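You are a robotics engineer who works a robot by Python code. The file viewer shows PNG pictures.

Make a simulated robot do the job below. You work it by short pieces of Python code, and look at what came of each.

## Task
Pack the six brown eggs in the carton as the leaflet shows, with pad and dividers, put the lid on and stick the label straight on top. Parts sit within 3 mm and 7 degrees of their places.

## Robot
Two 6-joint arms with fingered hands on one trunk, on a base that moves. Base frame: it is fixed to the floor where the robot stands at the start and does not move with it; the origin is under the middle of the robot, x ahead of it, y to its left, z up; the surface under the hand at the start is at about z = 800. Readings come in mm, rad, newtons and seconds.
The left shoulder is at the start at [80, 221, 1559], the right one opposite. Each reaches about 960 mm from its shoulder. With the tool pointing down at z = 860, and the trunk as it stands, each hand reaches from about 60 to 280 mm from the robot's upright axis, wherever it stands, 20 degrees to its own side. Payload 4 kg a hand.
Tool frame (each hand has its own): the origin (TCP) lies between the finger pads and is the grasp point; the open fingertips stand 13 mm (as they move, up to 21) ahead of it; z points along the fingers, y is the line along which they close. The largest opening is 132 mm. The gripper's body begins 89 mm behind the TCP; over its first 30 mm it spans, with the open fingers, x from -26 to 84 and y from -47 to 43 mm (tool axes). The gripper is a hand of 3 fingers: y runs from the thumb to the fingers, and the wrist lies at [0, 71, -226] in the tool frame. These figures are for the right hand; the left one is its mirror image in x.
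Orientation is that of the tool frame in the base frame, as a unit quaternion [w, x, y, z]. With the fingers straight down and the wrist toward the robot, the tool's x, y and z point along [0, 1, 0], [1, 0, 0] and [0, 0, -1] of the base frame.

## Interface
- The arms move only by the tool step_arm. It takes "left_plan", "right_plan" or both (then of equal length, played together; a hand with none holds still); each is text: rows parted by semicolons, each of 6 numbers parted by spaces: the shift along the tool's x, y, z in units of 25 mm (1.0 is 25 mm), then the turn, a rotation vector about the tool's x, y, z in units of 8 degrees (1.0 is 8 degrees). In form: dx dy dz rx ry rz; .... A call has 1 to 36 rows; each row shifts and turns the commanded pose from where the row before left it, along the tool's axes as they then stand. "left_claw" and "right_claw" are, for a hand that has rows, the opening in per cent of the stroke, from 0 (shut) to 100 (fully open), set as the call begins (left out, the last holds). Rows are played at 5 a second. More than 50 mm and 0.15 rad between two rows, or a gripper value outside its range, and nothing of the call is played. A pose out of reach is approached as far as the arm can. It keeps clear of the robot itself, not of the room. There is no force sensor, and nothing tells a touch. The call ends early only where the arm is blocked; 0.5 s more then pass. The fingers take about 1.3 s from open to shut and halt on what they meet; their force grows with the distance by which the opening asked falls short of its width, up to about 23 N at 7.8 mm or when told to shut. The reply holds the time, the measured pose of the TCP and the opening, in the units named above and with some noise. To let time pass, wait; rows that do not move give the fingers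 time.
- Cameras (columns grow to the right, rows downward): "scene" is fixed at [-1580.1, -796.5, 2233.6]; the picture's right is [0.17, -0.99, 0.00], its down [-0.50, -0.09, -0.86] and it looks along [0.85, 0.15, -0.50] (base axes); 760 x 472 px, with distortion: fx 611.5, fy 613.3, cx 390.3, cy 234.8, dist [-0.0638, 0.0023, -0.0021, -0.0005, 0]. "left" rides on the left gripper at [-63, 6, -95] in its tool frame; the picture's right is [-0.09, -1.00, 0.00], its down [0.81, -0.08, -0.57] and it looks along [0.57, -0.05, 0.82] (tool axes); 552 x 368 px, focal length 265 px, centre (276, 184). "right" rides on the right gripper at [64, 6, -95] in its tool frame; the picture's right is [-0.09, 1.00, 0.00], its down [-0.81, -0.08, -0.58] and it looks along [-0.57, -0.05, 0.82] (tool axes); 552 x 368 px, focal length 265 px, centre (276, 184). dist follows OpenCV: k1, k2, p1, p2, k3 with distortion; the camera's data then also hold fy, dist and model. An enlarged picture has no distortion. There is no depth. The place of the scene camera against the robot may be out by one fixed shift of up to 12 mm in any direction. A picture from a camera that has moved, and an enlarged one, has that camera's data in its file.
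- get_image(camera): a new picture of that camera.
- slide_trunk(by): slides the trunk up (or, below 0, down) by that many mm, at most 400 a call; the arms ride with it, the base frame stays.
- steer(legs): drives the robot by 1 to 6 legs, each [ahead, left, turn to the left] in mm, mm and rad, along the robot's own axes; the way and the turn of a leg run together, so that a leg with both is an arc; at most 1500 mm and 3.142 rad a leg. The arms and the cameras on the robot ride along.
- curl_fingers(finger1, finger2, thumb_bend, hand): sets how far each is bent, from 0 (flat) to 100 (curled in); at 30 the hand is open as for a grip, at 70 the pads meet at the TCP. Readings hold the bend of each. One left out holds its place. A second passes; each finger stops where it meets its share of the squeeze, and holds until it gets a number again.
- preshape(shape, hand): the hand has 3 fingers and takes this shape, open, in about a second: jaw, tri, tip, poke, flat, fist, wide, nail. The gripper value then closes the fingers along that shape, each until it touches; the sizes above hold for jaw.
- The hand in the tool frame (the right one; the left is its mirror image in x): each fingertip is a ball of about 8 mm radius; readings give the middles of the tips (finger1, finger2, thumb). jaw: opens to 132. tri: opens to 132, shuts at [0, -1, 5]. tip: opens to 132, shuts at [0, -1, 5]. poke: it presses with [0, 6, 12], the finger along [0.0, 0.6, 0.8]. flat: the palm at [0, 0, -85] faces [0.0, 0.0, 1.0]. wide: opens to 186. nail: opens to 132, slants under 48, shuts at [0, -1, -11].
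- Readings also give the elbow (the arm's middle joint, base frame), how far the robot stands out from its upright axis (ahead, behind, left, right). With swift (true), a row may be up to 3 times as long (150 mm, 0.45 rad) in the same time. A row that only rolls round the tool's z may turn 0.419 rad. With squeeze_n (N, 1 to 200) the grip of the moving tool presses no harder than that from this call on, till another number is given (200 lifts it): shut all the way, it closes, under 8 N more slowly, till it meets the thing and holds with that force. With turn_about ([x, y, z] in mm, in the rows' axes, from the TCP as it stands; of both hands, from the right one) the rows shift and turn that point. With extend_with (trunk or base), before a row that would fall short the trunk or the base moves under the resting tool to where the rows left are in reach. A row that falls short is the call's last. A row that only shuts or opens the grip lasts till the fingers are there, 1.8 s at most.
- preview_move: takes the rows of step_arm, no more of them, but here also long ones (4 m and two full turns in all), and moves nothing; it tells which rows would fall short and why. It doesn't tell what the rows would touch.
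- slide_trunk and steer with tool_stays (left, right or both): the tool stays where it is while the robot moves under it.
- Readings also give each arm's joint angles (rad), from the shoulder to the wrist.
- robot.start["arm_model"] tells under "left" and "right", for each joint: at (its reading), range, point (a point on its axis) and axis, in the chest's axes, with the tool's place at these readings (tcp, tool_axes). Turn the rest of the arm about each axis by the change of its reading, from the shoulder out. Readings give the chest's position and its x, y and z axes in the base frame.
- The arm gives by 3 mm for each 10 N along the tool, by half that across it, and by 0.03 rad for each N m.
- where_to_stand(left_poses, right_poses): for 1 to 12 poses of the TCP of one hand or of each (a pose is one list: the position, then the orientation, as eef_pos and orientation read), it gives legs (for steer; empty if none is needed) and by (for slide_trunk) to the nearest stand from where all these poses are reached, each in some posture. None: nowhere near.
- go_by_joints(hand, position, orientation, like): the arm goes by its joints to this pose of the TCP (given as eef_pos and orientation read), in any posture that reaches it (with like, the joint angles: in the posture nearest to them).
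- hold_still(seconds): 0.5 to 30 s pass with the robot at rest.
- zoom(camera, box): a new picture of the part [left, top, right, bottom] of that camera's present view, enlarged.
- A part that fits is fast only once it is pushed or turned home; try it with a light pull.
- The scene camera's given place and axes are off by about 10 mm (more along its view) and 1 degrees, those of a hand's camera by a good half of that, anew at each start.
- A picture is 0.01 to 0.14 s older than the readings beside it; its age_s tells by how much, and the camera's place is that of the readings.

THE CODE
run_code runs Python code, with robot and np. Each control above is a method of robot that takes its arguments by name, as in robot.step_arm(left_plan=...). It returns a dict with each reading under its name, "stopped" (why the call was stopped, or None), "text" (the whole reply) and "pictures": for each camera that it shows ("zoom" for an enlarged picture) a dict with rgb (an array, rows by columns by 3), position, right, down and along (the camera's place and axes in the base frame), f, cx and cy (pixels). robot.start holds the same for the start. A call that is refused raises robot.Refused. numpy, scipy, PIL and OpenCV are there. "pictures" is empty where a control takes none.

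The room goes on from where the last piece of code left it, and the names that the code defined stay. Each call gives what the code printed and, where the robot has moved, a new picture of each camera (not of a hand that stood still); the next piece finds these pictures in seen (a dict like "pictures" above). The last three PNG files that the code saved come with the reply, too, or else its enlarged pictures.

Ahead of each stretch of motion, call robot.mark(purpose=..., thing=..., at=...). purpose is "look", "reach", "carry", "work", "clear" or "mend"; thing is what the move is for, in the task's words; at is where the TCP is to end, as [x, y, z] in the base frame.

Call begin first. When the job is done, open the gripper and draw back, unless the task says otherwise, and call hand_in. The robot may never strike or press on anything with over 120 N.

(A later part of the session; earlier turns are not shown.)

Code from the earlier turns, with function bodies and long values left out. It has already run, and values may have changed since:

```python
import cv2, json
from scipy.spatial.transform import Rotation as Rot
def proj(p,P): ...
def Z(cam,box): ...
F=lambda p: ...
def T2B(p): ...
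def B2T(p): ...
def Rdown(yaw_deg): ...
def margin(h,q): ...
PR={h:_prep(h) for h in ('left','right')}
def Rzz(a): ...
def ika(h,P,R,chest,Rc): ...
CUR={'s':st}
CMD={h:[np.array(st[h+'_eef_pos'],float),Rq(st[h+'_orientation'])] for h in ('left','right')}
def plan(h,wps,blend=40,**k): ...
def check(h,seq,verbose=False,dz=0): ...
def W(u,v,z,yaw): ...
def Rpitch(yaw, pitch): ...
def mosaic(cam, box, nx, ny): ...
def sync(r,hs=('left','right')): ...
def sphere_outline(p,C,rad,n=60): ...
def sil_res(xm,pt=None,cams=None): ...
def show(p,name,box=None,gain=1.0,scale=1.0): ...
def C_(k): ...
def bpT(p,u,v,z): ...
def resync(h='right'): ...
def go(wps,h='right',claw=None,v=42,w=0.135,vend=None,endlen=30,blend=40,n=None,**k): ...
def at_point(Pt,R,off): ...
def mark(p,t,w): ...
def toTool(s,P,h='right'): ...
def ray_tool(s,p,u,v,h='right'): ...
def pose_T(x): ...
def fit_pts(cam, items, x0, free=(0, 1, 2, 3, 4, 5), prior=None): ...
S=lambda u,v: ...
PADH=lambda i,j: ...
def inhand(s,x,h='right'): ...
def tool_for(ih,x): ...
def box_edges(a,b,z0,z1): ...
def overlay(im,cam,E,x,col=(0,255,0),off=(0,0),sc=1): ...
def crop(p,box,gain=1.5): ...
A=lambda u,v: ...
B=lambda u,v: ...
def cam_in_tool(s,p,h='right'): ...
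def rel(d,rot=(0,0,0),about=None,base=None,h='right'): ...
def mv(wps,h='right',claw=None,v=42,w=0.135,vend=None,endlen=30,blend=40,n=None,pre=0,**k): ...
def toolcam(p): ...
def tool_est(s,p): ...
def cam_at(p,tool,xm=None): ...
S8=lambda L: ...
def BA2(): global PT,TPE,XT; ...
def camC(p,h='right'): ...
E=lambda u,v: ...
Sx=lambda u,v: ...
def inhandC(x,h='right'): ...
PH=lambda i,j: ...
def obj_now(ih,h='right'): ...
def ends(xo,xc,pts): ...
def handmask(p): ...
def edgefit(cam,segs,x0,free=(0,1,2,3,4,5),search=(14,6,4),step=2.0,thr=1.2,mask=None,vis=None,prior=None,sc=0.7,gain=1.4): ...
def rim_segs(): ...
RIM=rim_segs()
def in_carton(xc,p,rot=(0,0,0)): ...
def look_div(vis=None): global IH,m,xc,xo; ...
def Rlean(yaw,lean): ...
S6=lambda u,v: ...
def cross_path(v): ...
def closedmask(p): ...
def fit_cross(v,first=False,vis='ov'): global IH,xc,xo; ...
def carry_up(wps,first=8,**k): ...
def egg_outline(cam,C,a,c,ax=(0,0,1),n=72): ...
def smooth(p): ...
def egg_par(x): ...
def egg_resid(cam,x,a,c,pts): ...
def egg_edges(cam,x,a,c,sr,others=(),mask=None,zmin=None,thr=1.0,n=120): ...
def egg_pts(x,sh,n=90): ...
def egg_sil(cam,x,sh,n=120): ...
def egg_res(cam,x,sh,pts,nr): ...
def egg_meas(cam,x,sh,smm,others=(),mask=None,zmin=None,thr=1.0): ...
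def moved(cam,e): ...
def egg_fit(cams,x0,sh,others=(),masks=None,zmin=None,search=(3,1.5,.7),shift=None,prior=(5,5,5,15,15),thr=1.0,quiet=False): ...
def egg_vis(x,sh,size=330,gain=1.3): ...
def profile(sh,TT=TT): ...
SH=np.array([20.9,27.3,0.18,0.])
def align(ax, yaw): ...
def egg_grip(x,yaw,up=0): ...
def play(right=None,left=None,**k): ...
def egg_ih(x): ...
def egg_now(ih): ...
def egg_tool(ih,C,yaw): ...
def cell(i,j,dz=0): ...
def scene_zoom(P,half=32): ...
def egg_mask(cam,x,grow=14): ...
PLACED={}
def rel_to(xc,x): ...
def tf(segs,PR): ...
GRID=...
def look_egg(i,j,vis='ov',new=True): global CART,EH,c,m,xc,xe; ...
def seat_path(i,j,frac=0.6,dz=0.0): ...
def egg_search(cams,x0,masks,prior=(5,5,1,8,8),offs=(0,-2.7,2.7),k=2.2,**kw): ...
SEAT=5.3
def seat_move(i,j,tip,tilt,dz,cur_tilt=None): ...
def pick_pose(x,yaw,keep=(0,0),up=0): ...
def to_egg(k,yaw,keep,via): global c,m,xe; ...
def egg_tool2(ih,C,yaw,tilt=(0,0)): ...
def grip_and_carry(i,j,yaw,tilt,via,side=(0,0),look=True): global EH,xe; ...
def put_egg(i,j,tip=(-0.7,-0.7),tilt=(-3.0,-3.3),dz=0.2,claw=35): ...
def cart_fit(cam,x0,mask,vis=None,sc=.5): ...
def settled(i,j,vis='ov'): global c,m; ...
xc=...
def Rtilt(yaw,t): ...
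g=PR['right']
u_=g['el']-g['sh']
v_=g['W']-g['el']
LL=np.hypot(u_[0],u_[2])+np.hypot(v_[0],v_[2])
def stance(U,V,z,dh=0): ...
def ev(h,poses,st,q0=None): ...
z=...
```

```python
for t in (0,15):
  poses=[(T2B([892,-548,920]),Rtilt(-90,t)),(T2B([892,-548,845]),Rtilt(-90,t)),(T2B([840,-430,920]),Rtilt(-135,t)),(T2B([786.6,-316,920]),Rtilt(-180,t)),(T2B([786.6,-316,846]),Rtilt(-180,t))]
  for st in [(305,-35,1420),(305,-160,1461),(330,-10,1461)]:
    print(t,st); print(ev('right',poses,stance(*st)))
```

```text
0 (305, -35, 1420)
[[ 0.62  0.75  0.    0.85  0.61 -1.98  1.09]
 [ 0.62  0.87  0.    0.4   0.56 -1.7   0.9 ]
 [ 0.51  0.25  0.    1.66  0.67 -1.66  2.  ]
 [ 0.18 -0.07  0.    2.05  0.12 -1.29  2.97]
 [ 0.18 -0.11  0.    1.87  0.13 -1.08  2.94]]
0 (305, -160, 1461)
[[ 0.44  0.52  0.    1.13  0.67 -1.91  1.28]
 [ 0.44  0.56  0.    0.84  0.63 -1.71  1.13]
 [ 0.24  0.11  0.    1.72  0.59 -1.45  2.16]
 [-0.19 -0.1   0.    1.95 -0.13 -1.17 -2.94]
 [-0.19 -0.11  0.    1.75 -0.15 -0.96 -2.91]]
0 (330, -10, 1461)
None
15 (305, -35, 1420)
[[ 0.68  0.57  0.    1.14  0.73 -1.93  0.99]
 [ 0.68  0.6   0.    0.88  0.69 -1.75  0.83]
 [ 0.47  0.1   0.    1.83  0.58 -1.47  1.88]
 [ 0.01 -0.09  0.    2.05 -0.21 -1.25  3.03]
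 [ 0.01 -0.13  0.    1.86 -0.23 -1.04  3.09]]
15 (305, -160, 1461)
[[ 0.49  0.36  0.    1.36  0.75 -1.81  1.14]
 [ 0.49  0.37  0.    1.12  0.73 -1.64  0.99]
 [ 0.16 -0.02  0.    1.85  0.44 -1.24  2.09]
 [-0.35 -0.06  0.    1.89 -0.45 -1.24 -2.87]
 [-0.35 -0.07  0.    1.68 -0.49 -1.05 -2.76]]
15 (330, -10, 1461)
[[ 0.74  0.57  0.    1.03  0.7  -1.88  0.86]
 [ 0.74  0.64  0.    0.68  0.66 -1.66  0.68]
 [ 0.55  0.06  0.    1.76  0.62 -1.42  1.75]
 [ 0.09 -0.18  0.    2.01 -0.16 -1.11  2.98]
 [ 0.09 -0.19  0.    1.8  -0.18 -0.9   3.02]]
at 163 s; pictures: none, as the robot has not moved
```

```python
res=[]
for t in (-5,0,5,10):
  poses=[(T2B([870,-540,885]),Rtilt(-92,t)),(T2B([892,-548,845]),Rtilt(-90,t)),(T2B([885,-540,875]),Rtilt(-92,t)),(T2B([840,-440,920]),Rtilt(-135,t)),(T2B([786.6,-316,920]),Rtilt(-180,t)),(T2B([786.6,-316,846]),Rtilt(-180,t))]
  for U in range(280,421,20):
    for V in range(-40,101,20):
      for z in (1461,1430,1400,1370):
        Q=ev('right',poses,stance(U,V,z))
        if Q is None or Q[-1,6]<0 or Q[-2,6]<0: continue
        mg=min(margin('right',q) for q in Q)
        res.append((min(mg,Q[:,3].min()-0.3),t,U,V,z,round(mg,2),*[float(a.round(2)) for a in (Q[:,3].min(),Q[:,6].max(),Q[:,5].min())]))
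res.sort(reverse=True)
for a in res[:12]: print(a[1:])
print([a[1:] for a in res if a[4]==1461][:6])
```

```text
(10, 360, 20, 1461, 0.11, 0.56, 2.81, -1.89)
(10, 340, 0, 1461, 0.1, 0.56, 2.9, -1.86)
(10, 360, 0, 1461, 0.1, 0.72, 2.88, -1.91)
(10, 320, 20, 1430, 0.12, 0.4, 2.85, -1.89)
(10, 300, 20, 1400, 0.09, 0.44, 2.86, -1.91)
(10, 340, 40, 1430, 0.09, 0.41, 2.77, -1.91)
(5, 320, 0, 1430, 0.09, 0.4, 2.88, -1.92)
(10, 320, 0, 1430, 0.09, 0.61, 2.91, -1.9)
(10, 380, 40, 1461, 0.09, 0.56, 2.72, -1.92)
(5, 360, 0, 1461, 0.08, 0.58, 2.84, -1.92)
(10, 300, 0, 1400, 0.08, 0.64, 2.92, -1.93)
(5, 340, -20, 1461, 0.08, 0.56, 2.92, -1.89)
[(10, 360, 20, 1461, 0.11, 0.56, 2.81, -1.89), (10, 340, 0, 1461, 0.1, 0.56, 2.9, -1.86), (10, 360, 0, 1461, 0.1, 0.72, 2.88, -1.91), (10, 380, 40, 1461, 0.09, 0.56, 2.72, -1.92), (5, 360, 0, 1461, 0.08, 0.58, 2.84, -1.92), (5, 340, -20, 1461, 0.08, 0.56, 2.92, -1.89)]
at 163 s; pictures: none, as the robot has not moved
```

```python
zs=F(Z('scene',[380,195,506,280])); print(zs['rgb'].shape)
px={'NL':(863,413),'NR':(1130,461),'FR':(1227,270),'FL':(970,228)}
for k,(u,v) in px.items(): print(k,bpT(zs,u/2,v/2,859))
print('bot',bpT(zs,857/2,545/2,801.5),bpT(zs,1121/2,593/2,801.5))
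print('table back',bpT(zs,700/2,268/2,801.5),bpT(zs,1500/2,409/2,801.5))
z2=F(Z('scene',[200,180,560,472])); print(z2['rgb'].shape)
print('wall foot',bpT(z2,600/1.5,388/1.5,0),bpT(z2,1100/1.5,492/1.5,0))
print('table front',bpT(z2,400/1.5,188/1.5,801.5),bpT(z2,850/1.5,283/1.5,801.5), 'right back',bpT(z2,907/1.5,130/1.5,801.5))
print('base front',bpT(z2,460/1.5,462/1.5,300),bpT(z2,400/1.5,446/1.5,300))
```

```text
(473, 760, 3)
NL [ 819.09 -494.5   859.  ]
NR [ 819.02 -601.45  859.  ]
FR [ 975.62 -600.67  859.  ]
FL [ 974.42 -493.78  859.  ]
bot [ 813.69 -495.57  801.5 ] [ 814.45 -602.15  801.5 ]
table back [1002.32 -370.51  801.5 ] [1000.68 -711.03  801.5 ]
(473, 760, 3)
wall foot [ 973.12 -136.74    0.  ] [ 1030.41 -1225.88     0.  ]
table front [499.03  44.05 801.5 ] [ 498.15 -767.88  801.5 ] right back [ 996.23 -760.42  801.5 ]
base front [374.89 -97.04 300.  ] [373.78  28.09 300.  ]
at 163 s; pictures: 1499_zoom.png, 1500_zoom.png
```

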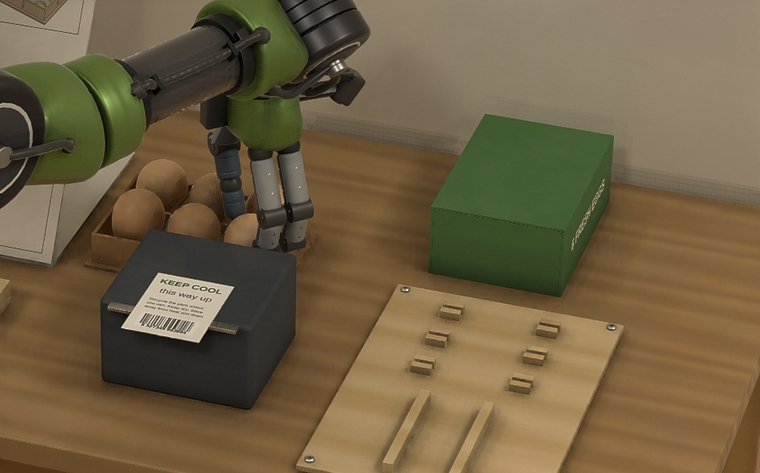

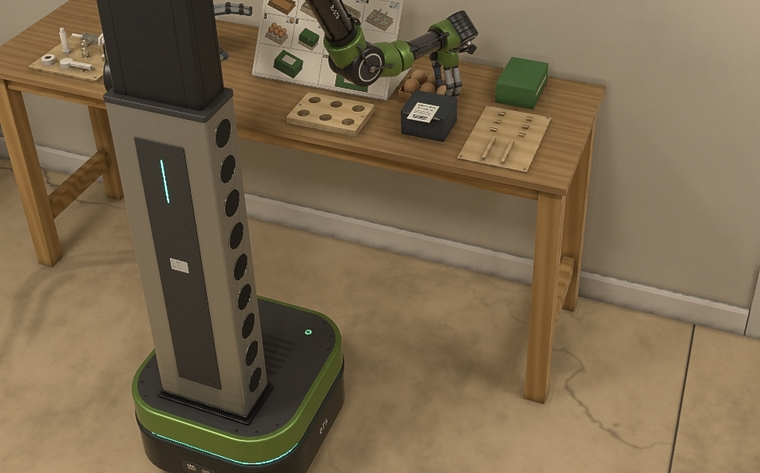

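```python
w=W(728,-412,935,-128)
mark('reach','lid',T2B([892,-548,847]))
s=plan('right',[rel([0,0,52]),w],blend=22,v=36,w=.135); check('right',s)
for P,R in s: print(B2T(P))
r=play(right=s,right_claw=42)
m=mosaic('right',[0,0,460,306],5,5); c=camC(m); show(crop(m,(0,0,4000,3000),1.5),'ov',scale=.6)
```

```text
right 5 rows; min margin 0.34 max step 0.11 end q [ 0.55  0.33  0.    1.47  0.7  -1.67  1.81]
[ 759.01 -367.21  860.48]
[ 758.35 -368.17  887.15]
[ 747.08 -384.45  912.92]
[ 734.36 -402.82  927.64]
[ 728. -412.  935.]
right T [ 726.87 -411.45  936.8 ] err [-1.13  0.55  1.8 ] rot err deg [ 0.26 -0.41  0.01] w 54.7 q [0.553, 0.321, 0.0, 1.492, 0.705, -1.681, 1.813]
t 164.4 stopped None chest z 1460.7
at 164 s; pictures: scene, right, ov.png
```

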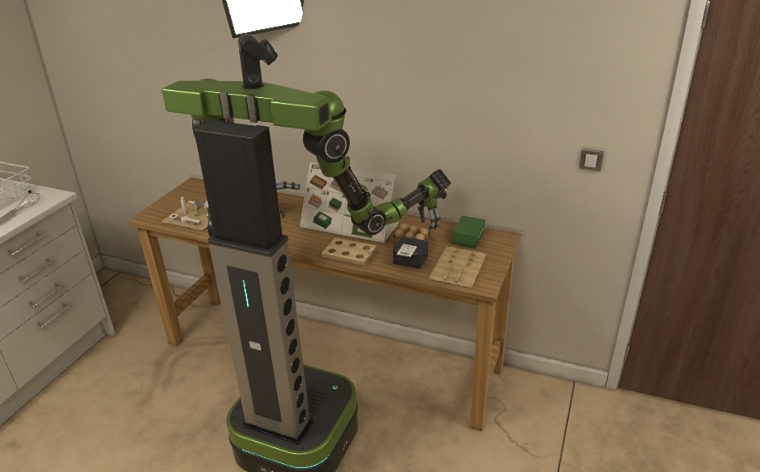

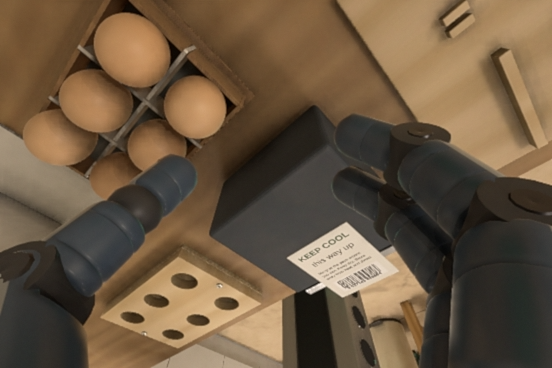

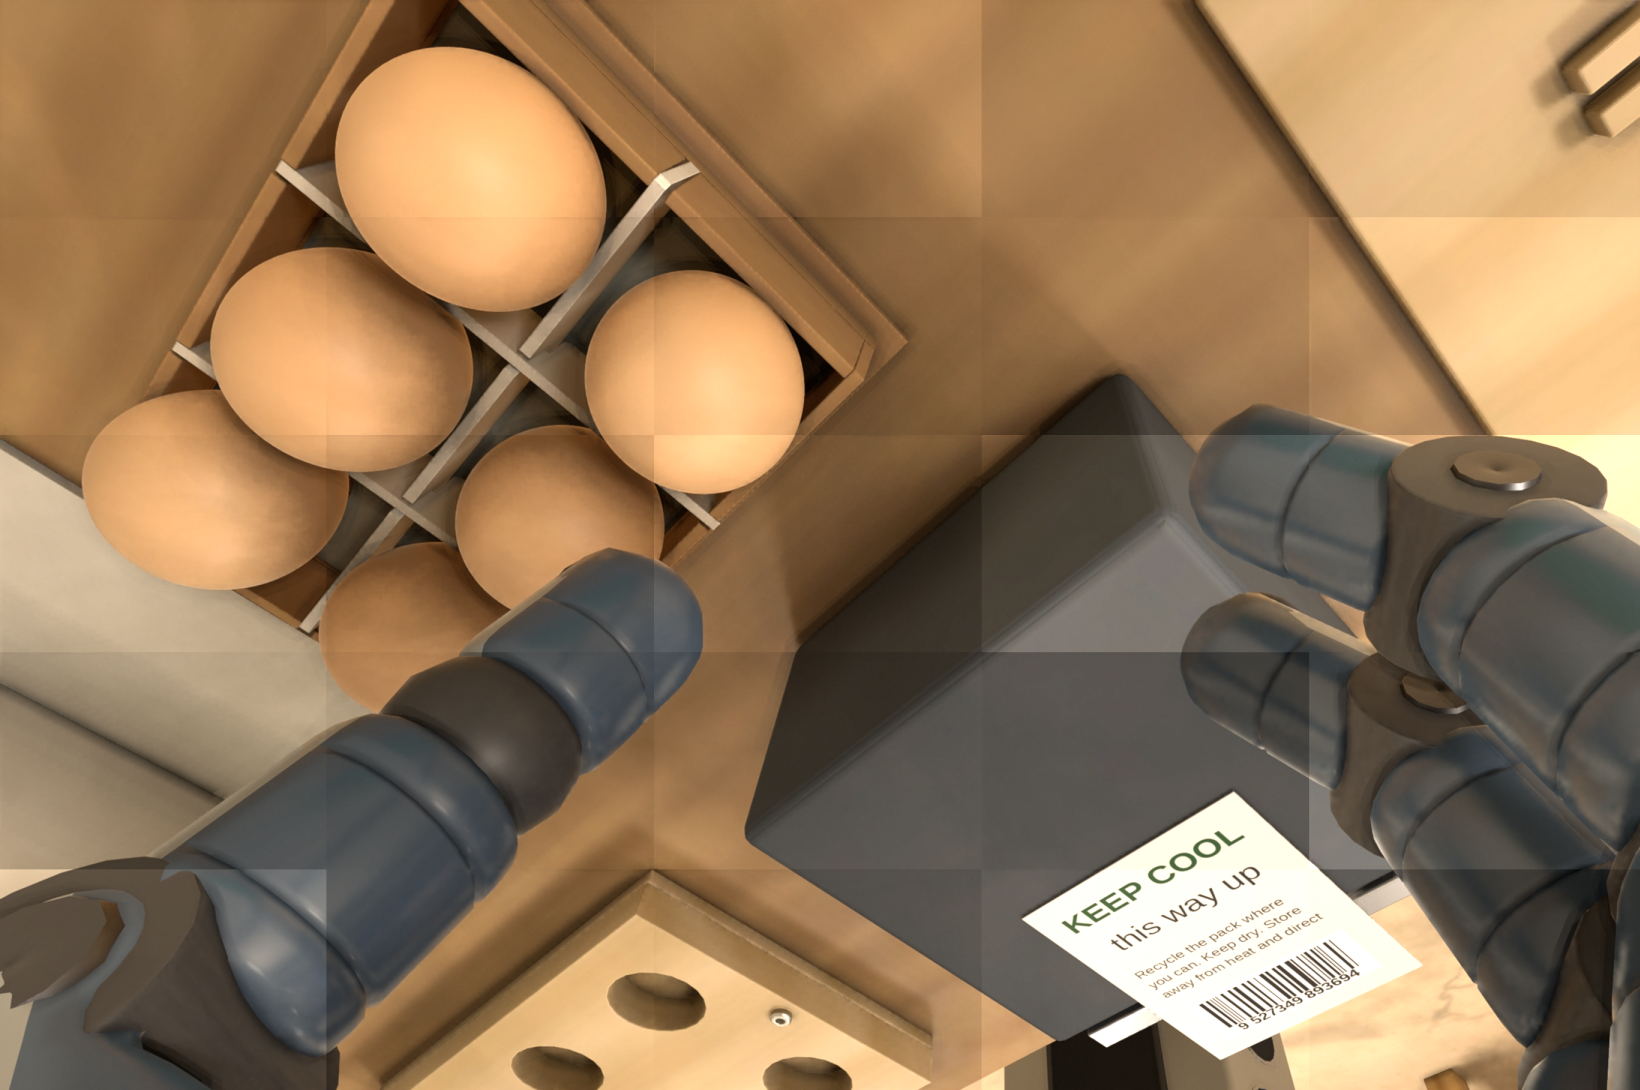

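```python
M1=m; C1=c
hm=handmask(m); mk=hm.copy()
for y in PLACED.values(): mk|=egg_mask(c,y,12)
xc=edgefit(c,RIM,np.array([786.6,-316.2,830.2,0,0,-0.3]),mask=mk,search=(8,5,3),free=(0,1,2,5),prior=[9,9,1,.1,.1,.7],step=2)
im=crop(m,(0,0,3000,1500),1.8); overlay(im,c,GRID,xc); overlay(im,c,box_edges(54.8,79.3,-25.5,-25.5),xc,col=(255,0,0)); show(im[:1250,100:1600],'ov',scale=1.1)
CART=xc.copy()
order=[(1,-1),(-1,-1),(1,0),(-1,0),(1,1),(-1,1)]; done=[]
for ij in order:
    mk=hm.copy()
    for y in done: mk|=egg_mask(c,y,6)
    x=egg_fit([c],PLACED[ij],SH,masks=[mk],search=(2,1,.6),prior=(5,5,.4,6,6),quiet=True); done.append(x)
    print(ij,x[:3]-cell(*ij,SEAT),x[3:])
z=Z('right',[284,218,404,302]); show(crop(z,(0,0,2000,2000),1.0),'lab',scale=2.5)
```

```text
edgefit [ 785.99 -317.63  831.41    0.      0.     -0.41] n 74 of 464 med px 0.68
(1, -1) [-3.25 -1.66 -2.59] [-6.07 -5.54]
(-1, -1) [-3.86 -1.35 -2.26] [-4.83 -1.78]
(1, 0) [-2.66 -2.56 -1.08] [ 1.47 -6.03]
(-1, 0) [-3.4  -1.69 -3.39] [-3.49 -8.63]
(1, 1) [ 3.85 -2.45 -1.25] [15.6  -9.52]
(-1, 1) [ 3.18  0.89 -3.46] [9.87 4.9 ]
at 164 s; pictures: ov.png, lab.png
```

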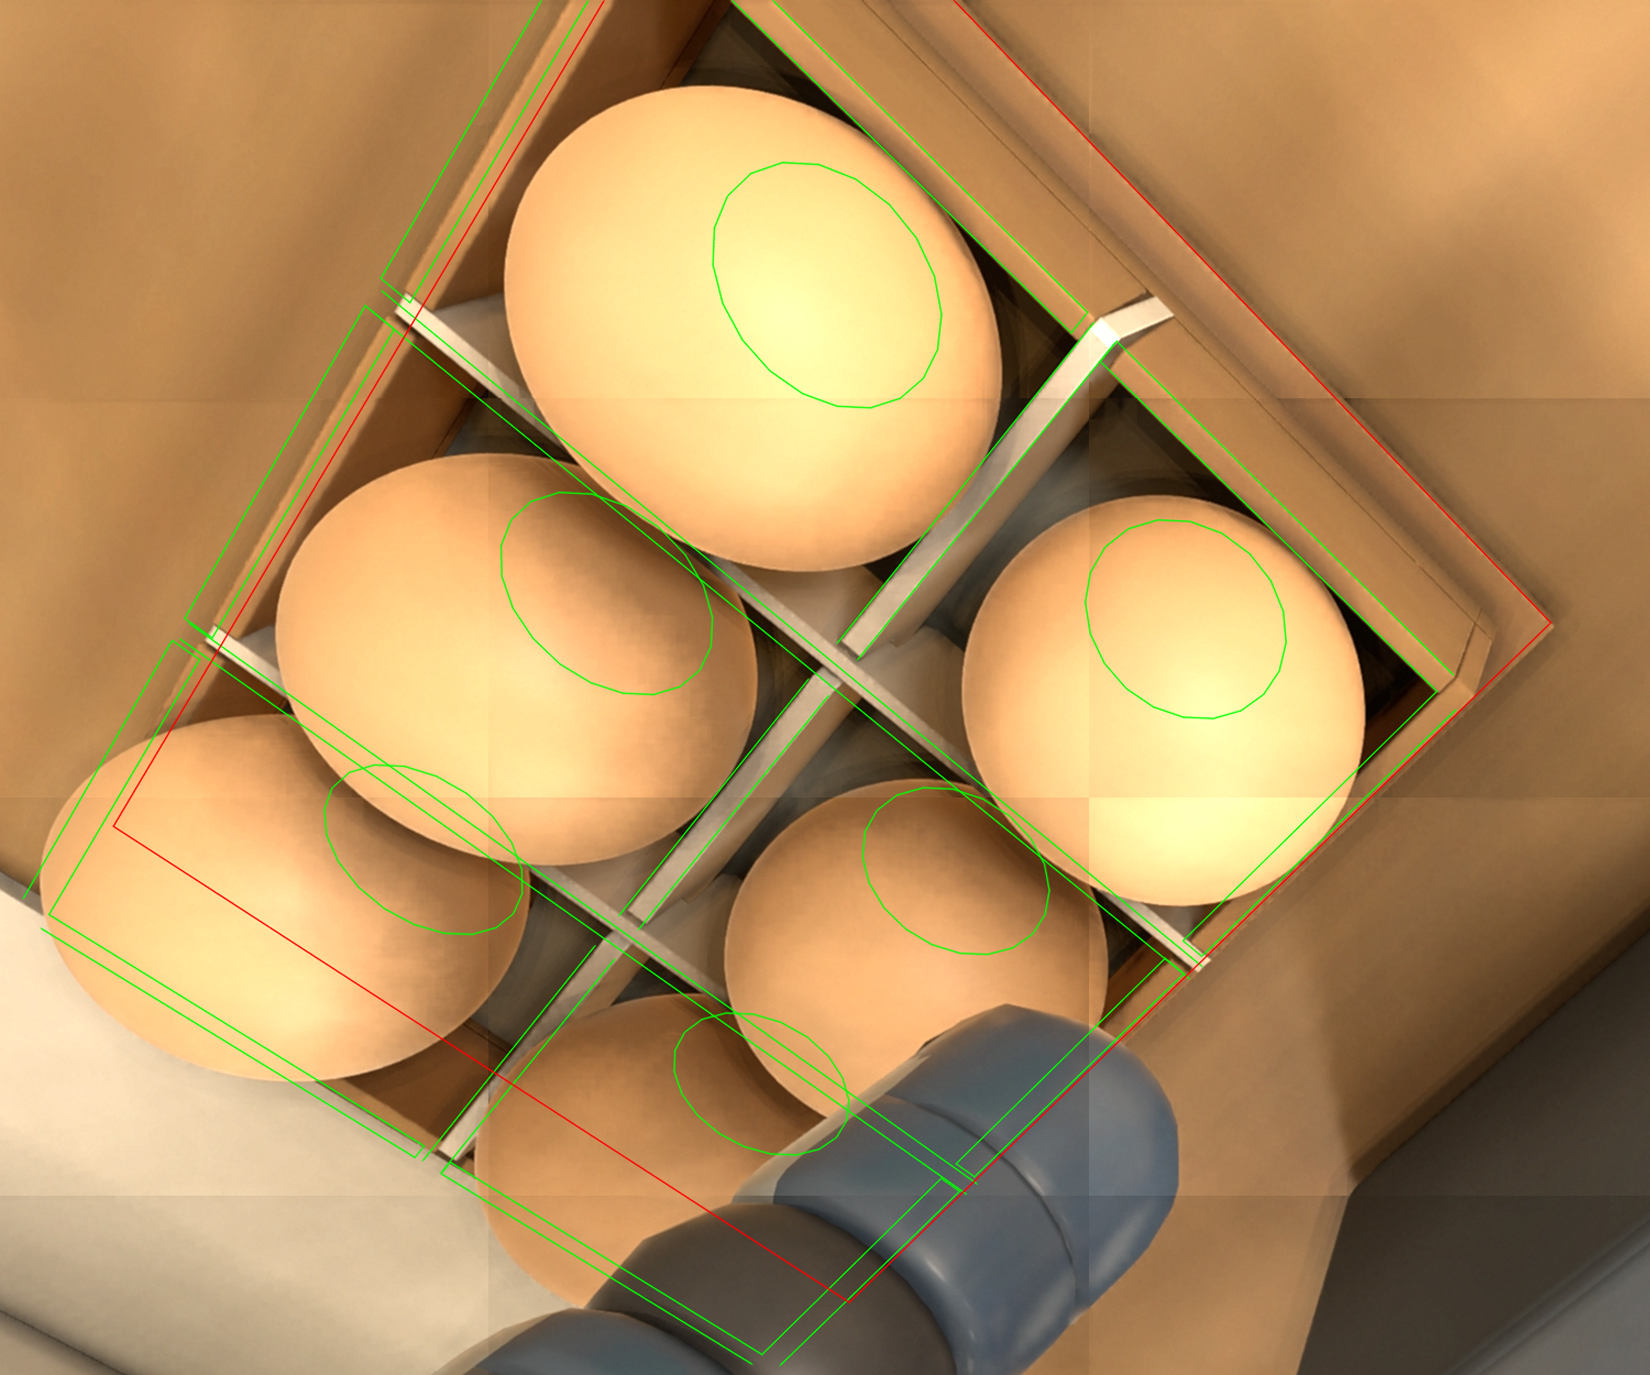

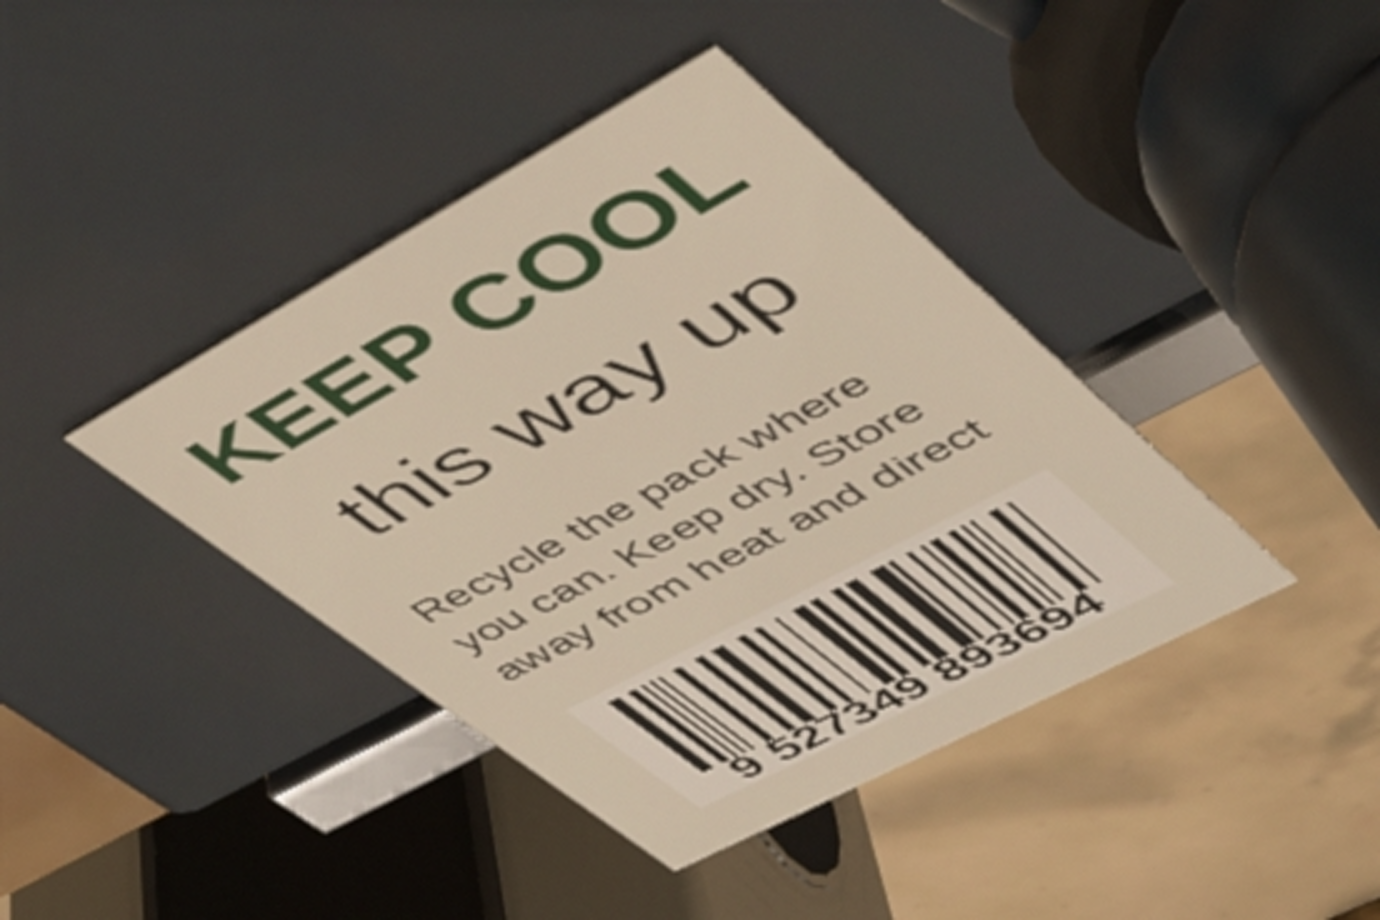

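```python
def seg_pts(segs,step=2.0):
    X=[];D=[]
    for a,b in segs:
        a=np.array(a,float);b=np.array(b,float);L=np.linalg.norm(b-a);n=max(1,int(L/step))
        for t in (np.arange(n)+.5)/n: X.append(a+(b-a)*t);D.append((b-a)/L)
    return np.array(X),np.array(D)
def gridfit(cam,segs,x0,mask=None,rng=(3,3,3,.6),st=(.5,.5,.6,.3),cap=2.5,sig=2.0,top=3):
    g=np.log(cam['rgb'].astype(np.float32)+12)*60; g=cv2.GaussianBlur(g,(0,0),sig)
    gx=cv2.Sobel(g,cv2.CV_32F,1,0)/8; gy=cv2.Sobel(g,cv2.CV_32F,0,1)/8; Hh,Ww=g.shape[:2]
    X,D=seg_pts(segs); x0=np.array(x0,float)
    def uvof(x): P,R=pose_T(x); return proj(cam,P+X@R.T)
    uv=uvof(x0); P,R=pose_T(x0); tg=proj(cam,P+(X+D*.1)@R.T)-uv; tg/=np.linalg.norm(tg,axis=1)[:,None]; nr=np.c_[-tg[:,1],tg[:,0]]
    ok=(uv[:,0]>40)&(uv[:,0]<Ww-40)&(uv[:,1]>40)&(uv[:,1]<Hh-40)
    if mask is not None: ok[ok]&=~mask[uv[ok,1].astype(int),uv[ok,0].astype(int)]
    J=[]
    for i in (0,1,2,5):
        x=x0.copy();x[i]+=1;J.append(((uvof(x)-uv)*nr).sum(1)[ok])
    J=np.array(J);uv=uv[ok];nr=nr[ok]; S=np.arange(-90,90.1,.5)
    q=uv[:,None]+S[None,:,None]*nr[:,None]; qx=np.clip(q[...,0],0,Ww-1).astype(np.float32);qy=np.clip(q[...,1],0,Hh-1).astype(np.float32)
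    a=cv2.remap(gx,qx,qy,cv2.INTER_LINEAR)*nr[:,None,0,None]+cv2.remap(gy,qx,qy,cv2.INTER_LINEAR)*nr[:,None,1,None]
    a=np.linalg.norm(a,axis=2); a=a/(a+cap)
    G=np.array(np.meshgrid(*[np.arange(-r,r+1e-6,s) if r else [0.] for r,s in zip(rng,st)],indexing='ij')).reshape(4,-1).T
    idx=np.clip(((G@J+90)*2).round().astype(int),0,len(S)-1); sc=a[np.arange(len(uv))[None],idx].mean(1)
    o=np.argsort(-sc); out=[]
    for k in o:
        if all(np.abs(G[k]-G[j])[:3].max()>1.3 for j in out): out.append(k)
        if len(out)==top: break
    print('n',len(uv),[((x0[[0,1,2,5]]+G[k]).round(1).tolist(),round(float(sc[k]),3)) for k in out])
    x=x0.copy();x[[0,1,2,5]]+=G[out[0]]; return x
FL=box_edges(54.8,79.3,-25.5,-25.5)
mk=hm.copy()
for y in done: mk|=egg_mask(c,y,12)
SEG=[s_ for s_ in GRID if abs(s_[0][2])<3]+[FL[1]]
print(len(SEG),FL[1])
xg=gridfit(c,SEG,[786.6,-316.5,829.5,0,0,-0.3],mk)
xc=edgefit(c,SEG,xg,mask=mk,search=(4,3),free=(0,1,2,5),prior=[9,9,1,.1,.1,.7],step=2,thr=.7)
im=crop(m,(0,0,3000,1500),1.8); overlay(im,c,SEG,xc); show(im[:1250,100:1600],'ov',scale=1.1)
CART=xc.copy(); done=[]
for ij in order:
    mk=hm.copy()
    for y in done: mk|=egg_mask(c,y,6)
    x=egg_search([c],np.r_[cell(*ij,SEAT),0,0],[mk],prior=(5,5,.4,6,6)); done.append(x)
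    print(ij,x[:3]-cell(*ij,SEAT),x[3:])
```

```text
43 ((54.8, -79.3, -25.5), (-54.8, -79.3, -25.5))
n 400 [([786.1, -316.0, 826.5, -0.3], 0.495), ([785.1, -317.0, 828.3, -0.3], 0.492), ([788.1, -316.5, 827.7, -0.3], 0.472)]
edgefit [ 786.24 -316.09  826.28    0.      0.     -0.26] n 149 of 852 med px 0.26
egg [ 806.6  -367.86  834.1    -6.19   -5.6 ] sd [0.04 0.08 0.17 0.77 0.81] n [108] med [0.04] shift [-0. -0.]
(1, -1) [-3.61 -3.26  2.52] [-6.19 -5.6 ]
egg [ 757.58 -367.18  834.41   -4.86   -1.61] sd [0.02 0.09 0.17 0.56 0.62] n [108] med [0.04] shift [-0. -0.]
(-1, -1) [-4.24 -2.8   2.83] [-4.86 -1.61]
egg [ 807.61 -319.92  833.86   -3.18   -7.13] sd [0.04 0.13 0.16 0.5  0.65] n [105] med [0.04] shift [-0. -0.]
(1, 0) [-2.83 -3.72  2.27] [-3.18 -7.13]
egg [ 758.41 -318.92  832.99   -2.86   -7.94] sd [0.03 0.19 0.27 0.87 0.79] n [66] med [0.03] shift [-0. -0.]
(-1, 0) [-3.63 -2.94  1.41] [-2.86 -7.94]
egg [ 813.78 -271.9   833.07    5.62   -8.2 ] sd [0.06 0.2  0.18 0.48 0.76] n [91] med [0.04] shift [-0.  0.]
(1, 1) [ 3.12 -4.1   1.49] [ 5.62 -8.2 ]
egg [ 764.52 -268.83  831.44   12.46   -1.83] sd [0.09 0.43 0.36 2.28 3.  ] n [52] med [0.02] shift [0. 0.]
(-1, 1) [ 2.26 -1.25 -0.15] [12.46 -1.83]
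at 164 s; pictures: ov.png
```

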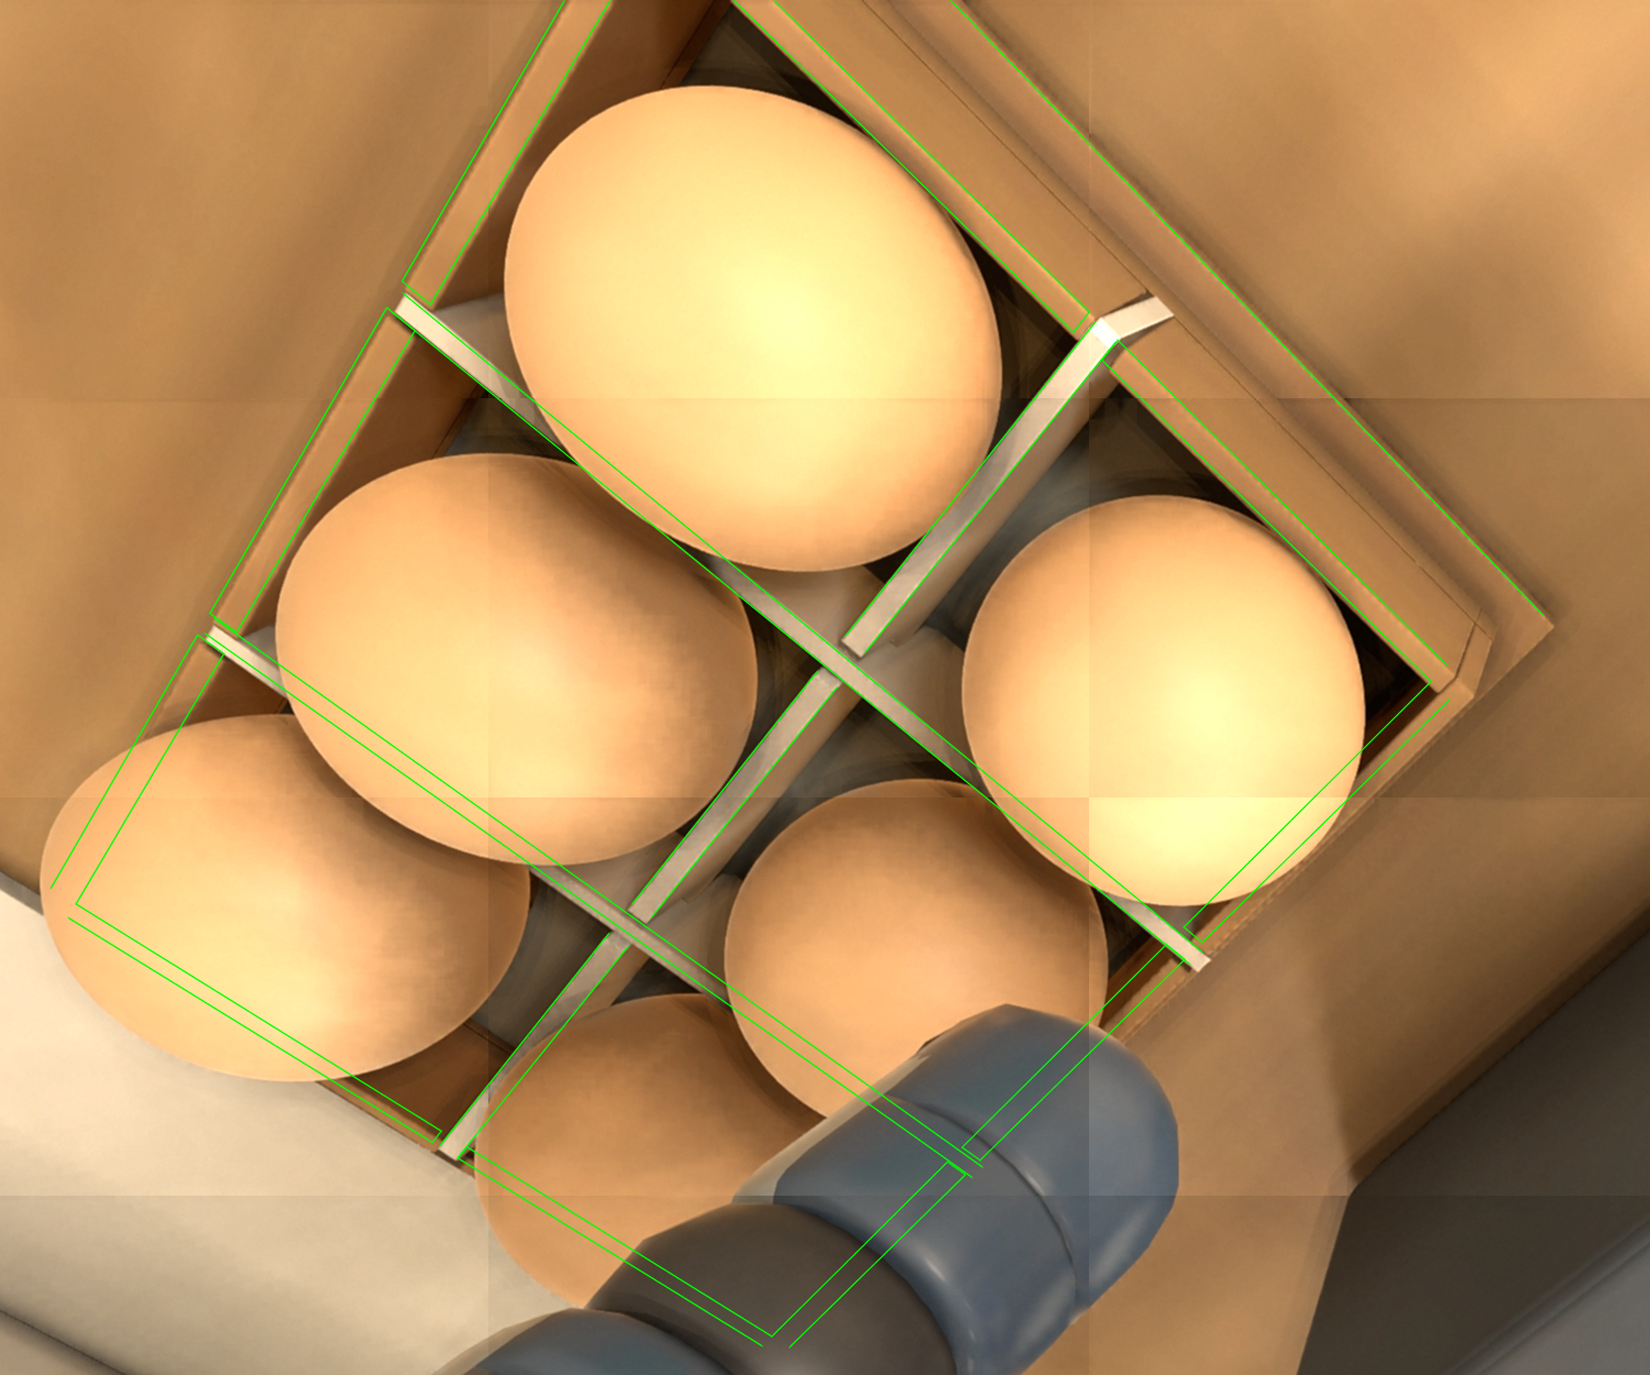

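```python
res=[]
for t,off in ((0,28),(5,36),(10,45)):
  poses=[(T2B([892+off-10,-540,890]),Rtilt(-92,t)),(T2B([892+off,-548,847]),Rtilt(-90,t)),(T2B([885+off,-540,877]),Rtilt(-92,t)),(T2B([860,-470,920]),Rtilt(-135,t)),(T2B([786.6,-316-off,920]),Rtilt(-180,t)),(T2B([786.6,-316-off,849]),Rtilt(-180,t))]
  for U in range(300,461,15):
    for V in range(-100,61,15):
      for z in (1461,):
        Q=ev('right',poses,stance(U,V,z))
        if Q is None or Q[-1,6]<0 or Q[-2,6]<0: continue
        mg=min(margin('right',q) for q in Q)
        res.append((min(mg,Q[:,3].min()-0.3),t,off,U,V,z,round(mg,2),*[float(a.round(2)) for a in (Q[:,3].min(),Q[:,6].max(),Q[:,5].min())]))
res.sort(reverse=True)
for t in (0,5,10):
    for a in [a for a in res if a[1]==t][:4]: print(a[1:])
z3=F(Z('scene',[380,330,580,460])); show(crop(z3,(0,0,2000,2000),1.4),'s2',scale=1.5)
z4=F(Z('scene',[290,155,416,250])); show(crop(z4,(0,0,2000,2000),1.4),'s1',scale=2)
```

```text
(0, 28, 360, -40, 1461, 0.12, 0.43, 2.84, -1.88)
(0, 28, 360, -55, 1461, 0.11, 0.57, 2.89, -1.89)
(0, 28, 375, -25, 1461, 0.1, 0.48, 2.77, -1.91)
(0, 28, 375, -40, 1461, 0.09, 0.61, 2.83, -1.92)
(5, 36, 360, -40, 1461, 0.15, 0.57, 2.85, -1.85)
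(5, 36, 375, -10, 1461, 0.14, 0.46, 2.73, -1.87)
(5, 36, 375, -25, 1461, 0.13, 0.6, 2.78, -1.88)
(5, 36, 360, -25, 1461, 0.16, 0.42, 2.8, -1.84)
(10, 45, 360, -25, 1461, 0.19, 0.54, 2.81, -1.81)
(10, 45, 375, -10, 1461, 0.17, 0.56, 2.74, -1.83)
(10, 45, 375, -25, 1461, 0.16, 0.67, 2.79, -1.84)
(10, 45, 375, -40, 1461, 0.15, 0.76, 2.85, -1.85)
at 164 s; pictures: s2.png, s1.png
```

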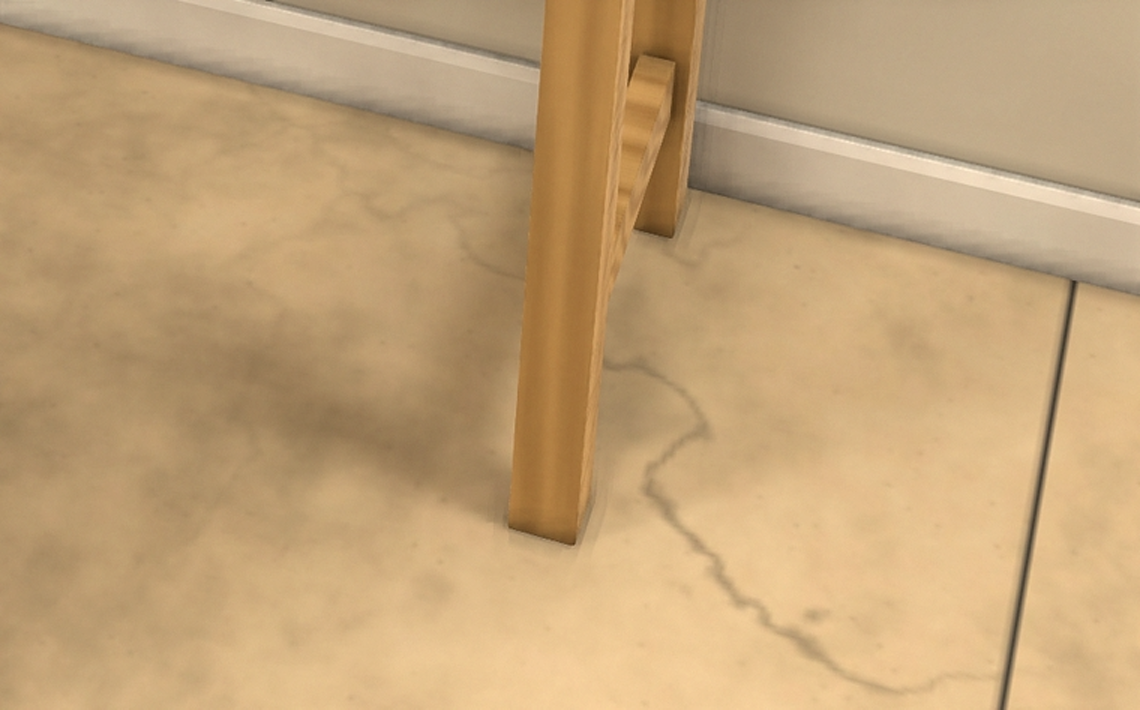

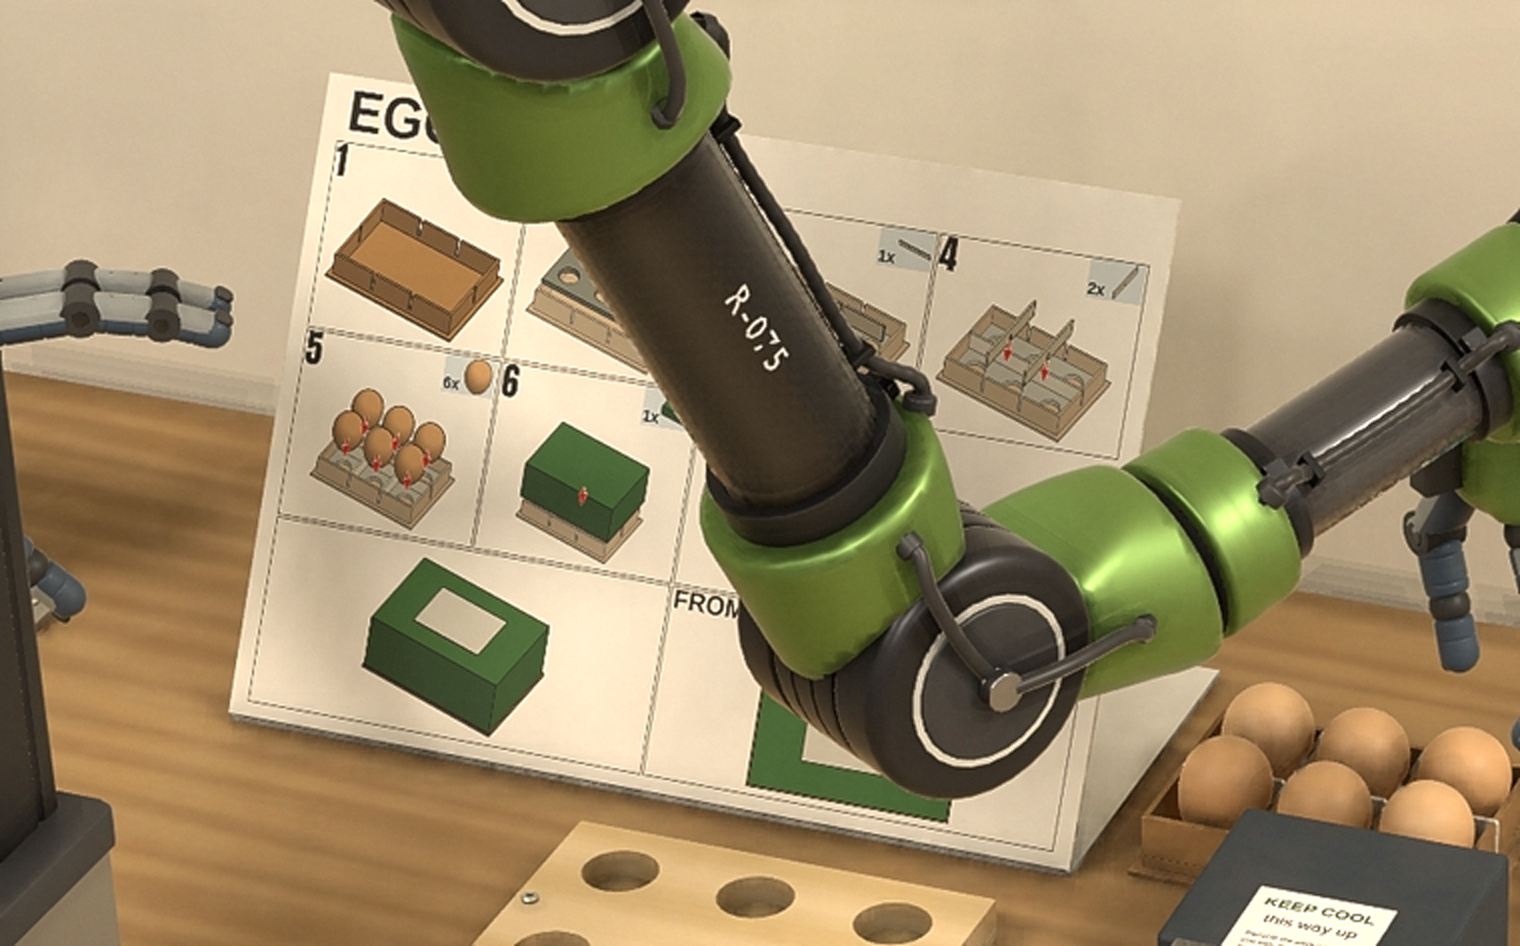

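```python
print('wall',bpT(z3,1074/1.5,281/1.5,0),bpT(z3,400/1.5,118/1.5,0),'leg',bpT(z3,510/1.5,528/1.5,0))
q0=np.array([0.3,0.3,0,1.2,-0.6,-1.5,-1.5]); q0l=np.array(CUR['s']['left_joint angles'])
res=[]
Cp=[(T2B([520,-368,880]),Rpitch(0,93)),(T2B([555,-368,878]),Rpitch(0,95)),(T2B([560,-368,930]),Rpitch(20,85))]
Dp=[(T2B([786,-350,930]),Rpitch(90,66)),(T2B([786,-345,895]),Rpitch(90,66)),(T2B([786,-350,880]),Rpitch(90,45)),(T2B([786,-400,920]),Rpitch(90,50))]
Lp=[(T2B([786,-286,875]),Rpitch(-40,38)),(T2B([786,-340,870]),Rpitch(-40,38)),(T2B([770,-270,930]),Rpitch(-40,40))]
for t,off in ((0,28),(5,36),(10,45)):
  poses=[(T2B([892-off,-548,910]),Rtilt(90,t)),(T2B([892-off,-548,847]),Rtilt(90,t)),(T2B([825,-470,925]),Rtilt(135,t)),(T2B([786.6,-316-off,920]),Rtilt(180,t)),(T2B([786.6,-316-off,849]),Rtilt(180,t))]
  for U in range(170,331,20):
    for V in range(-400,-199,20):
        st=stance(U,V,1461); Q=ev('right',poses,st,q0)
        if Q is None or Q[-1,6]>0 or Q[-2,6]>0: continue
        QC=ev('right',Cp,st,np.array([0,0,0,1.5,0,-1,0]));QD=ev('right',Dp,st,q0);QL=ev('left',Lp,st,q0l)
        if QC is None or QD is None or QL is None: continue
        mg=[min(margin(h,q) for q in X) for h,X in (('right',Q),('right',QC),('right',QD),('left',QL))]
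        res.append((min(min(mg),Q[:,3].min()-0.3),t,off,U,V,np.round(mg,2).tolist(),*[float(a.round(2)) for a in (Q[:,3].min(),Q[:,6].min(),Q[:,5].min())],QC[1].round(2).tolist()))
res.sort(reverse=True)
for t in (0,5,10):
    for a in [a for a in res if a[1]==t][:4]: print(a[1:])
    for a in [a for a in res if a[1]==t and a[3]<=230 and a[4]>=-300][:2]: print('  ',a[1:])
```

```text
wall [ 1005.17 -1111.33     0.  ] [1001.8  -453.26    0.  ] leg [ 535.66 -692.97    0.  ]
(0, 28, 190, -280, [0.22, 0.45, 0.35, 0.2], 0.49, -2.78, -1.57, [-1.15, -0.5, 0.0, 1.61, -1.11, -0.99, 1.76])
(0, 28, 210, -260, [0.19, 0.35, 0.31, 0.19], 0.73, -2.81, -1.59, [-1.24, -0.56, 0.0, 1.64, -1.11, -1.05, 1.83])
(0, 28, 210, -280, [0.23, 0.34, 0.32, 0.18], 0.73, -2.77, -1.61, [-1.28, -0.51, 0.0, 1.62, -1.09, -1.09, 1.83])
(0, 28, 190, -260, [0.18, 0.43, 0.34, 0.2], 0.5, -2.82, -1.54, [-1.09, -0.54, 0.0, 1.63, -1.14, -0.93, 1.75])
   (0, 28, 190, -280, [0.22, 0.45, 0.35, 0.2], 0.49, -2.78, -1.57, [-1.15, -0.5, 0.0, 1.61, -1.11, -0.99, 1.76])
   (0, 28, 210, -260, [0.19, 0.35, 0.31, 0.19], 0.73, -2.81, -1.59, [-1.24, -0.56, 0.0, 1.64, -1.11, -1.05, 1.83])
(5, 36, 210, -260, [0.19, 0.35, 0.31, 0.19], 0.6, -2.81, -1.63, [-1.24, -0.56, 0.0, 1.64, -1.11, -1.05, 1.83])
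(5, 36, 210, -280, [0.23, 0.34, 0.32, 0.18], 0.6, -2.77, -1.65, [-1.28, -0.51, 0.0, 1.62, -1.09, -1.09, 1.83])
(5, 36, 210, -300, [0.27, 0.34, 0.32, 0.18], 0.58, -2.73, -1.67, [-1.32, -0.47, 0.0, 1.59, -1.07, -1.13, 1.82])
(5, 36, 230, -260, [0.2, 0.17, 0.29, 0.17], 0.8, -2.8, -1.67, [-1.4, -0.57, 0.0, 1.64, -1.07, -1.17, 1.91])
   (5, 36, 210, -260, [0.19, 0.35, 0.31, 0.19], 0.6, -2.81, -1.63, [-1.24, -0.56, 0.0, 1.64, -1.11, -1.05, 1.83])
   (5, 36, 210, -280, [0.23, 0.34, 0.32, 0.18], 0.6, -2.77, -1.65, [-1.28, -0.51, 0.0, 1.62, -1.09, -1.09, 1.83])
(10, 45, 230, -260, [0.19, 0.17, 0.29, 0.17], 0.69, -2.81, -1.71, [-1.4, -0.57, 0.0, 1.64, -1.07, -1.17, 1.91])
(10, 45, 230, -280, [0.24, 0.19, 0.29, 0.17], 0.68, -2.77, -1.73, [-1.43, -0.52, 0.0, 1.62, -1.05, -1.2, 1.9])
(10, 45, 230, -300, [0.26, 0.21, 0.3, 0.16], 0.67, -2.73, -1.75, [-1.45, -0.48, 0.0, 1.6, -1.04, -1.23, 1.89])
(10, 45, 230, -320, [0.24, 0.22, 0.31, 0.16], 0.65, -2.69, -1.77, [-1.46, -0.43, 0.0, 1.57, -1.03, -1.25, 1.87])
   (10, 45, 230, -260, [0.19, 0.17, 0.29, 0.17], 0.69, -2.81, -1.71, [-1.4, -0.57, 0.0, 1.64, -1.07, -1.17, 1.91])
   (10, 45, 230, -280, [0.24, 0.19, 0.29, 0.17], 0.68, -2.77, -1.73, [-1.43, -0.52, 0.0, 1.62, -1.05, -1.2, 1.9])
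at 164 s; pictures: none, as the robot has not moved
```

```python
mark('reach','lid',T2B([856,-548,847]))
r=robot.steer(legs=[[25,-292,0]]); print(r['text'][:300]); sync(r)
print(B2T(np.array(r['chest position'])),r['robot x, y, heading'],B2T(CMD['right'][0]),B2T(CMD['left'][0]))
```

```text
time_s: 167.1
left_eef_pos: [581.7, -248.3, 1010.5]
left_orientation: [0.493, 0.856, 0.133, 0.076]
left_gripper_width: 131.7
left_shape: jaw
left_bend: [30.0, 30.0, 30.0]
left_fingertips: [[-12.3, 73.8, 5.4], [11.9, 74.0, 5.3], [-0.5, -74.5, 4.3]]
left_joint angles: [0.279, -0.272, 0.0, 2.234, 0.356
[ 207.49 -284.81 1461.  ] [145.6, -319.4, -0.192] [ 755.61 -707.3   935.  ] [ 619.3  -128.42 1010.5 ]
at 167 s; pictures: scene, right, left
```

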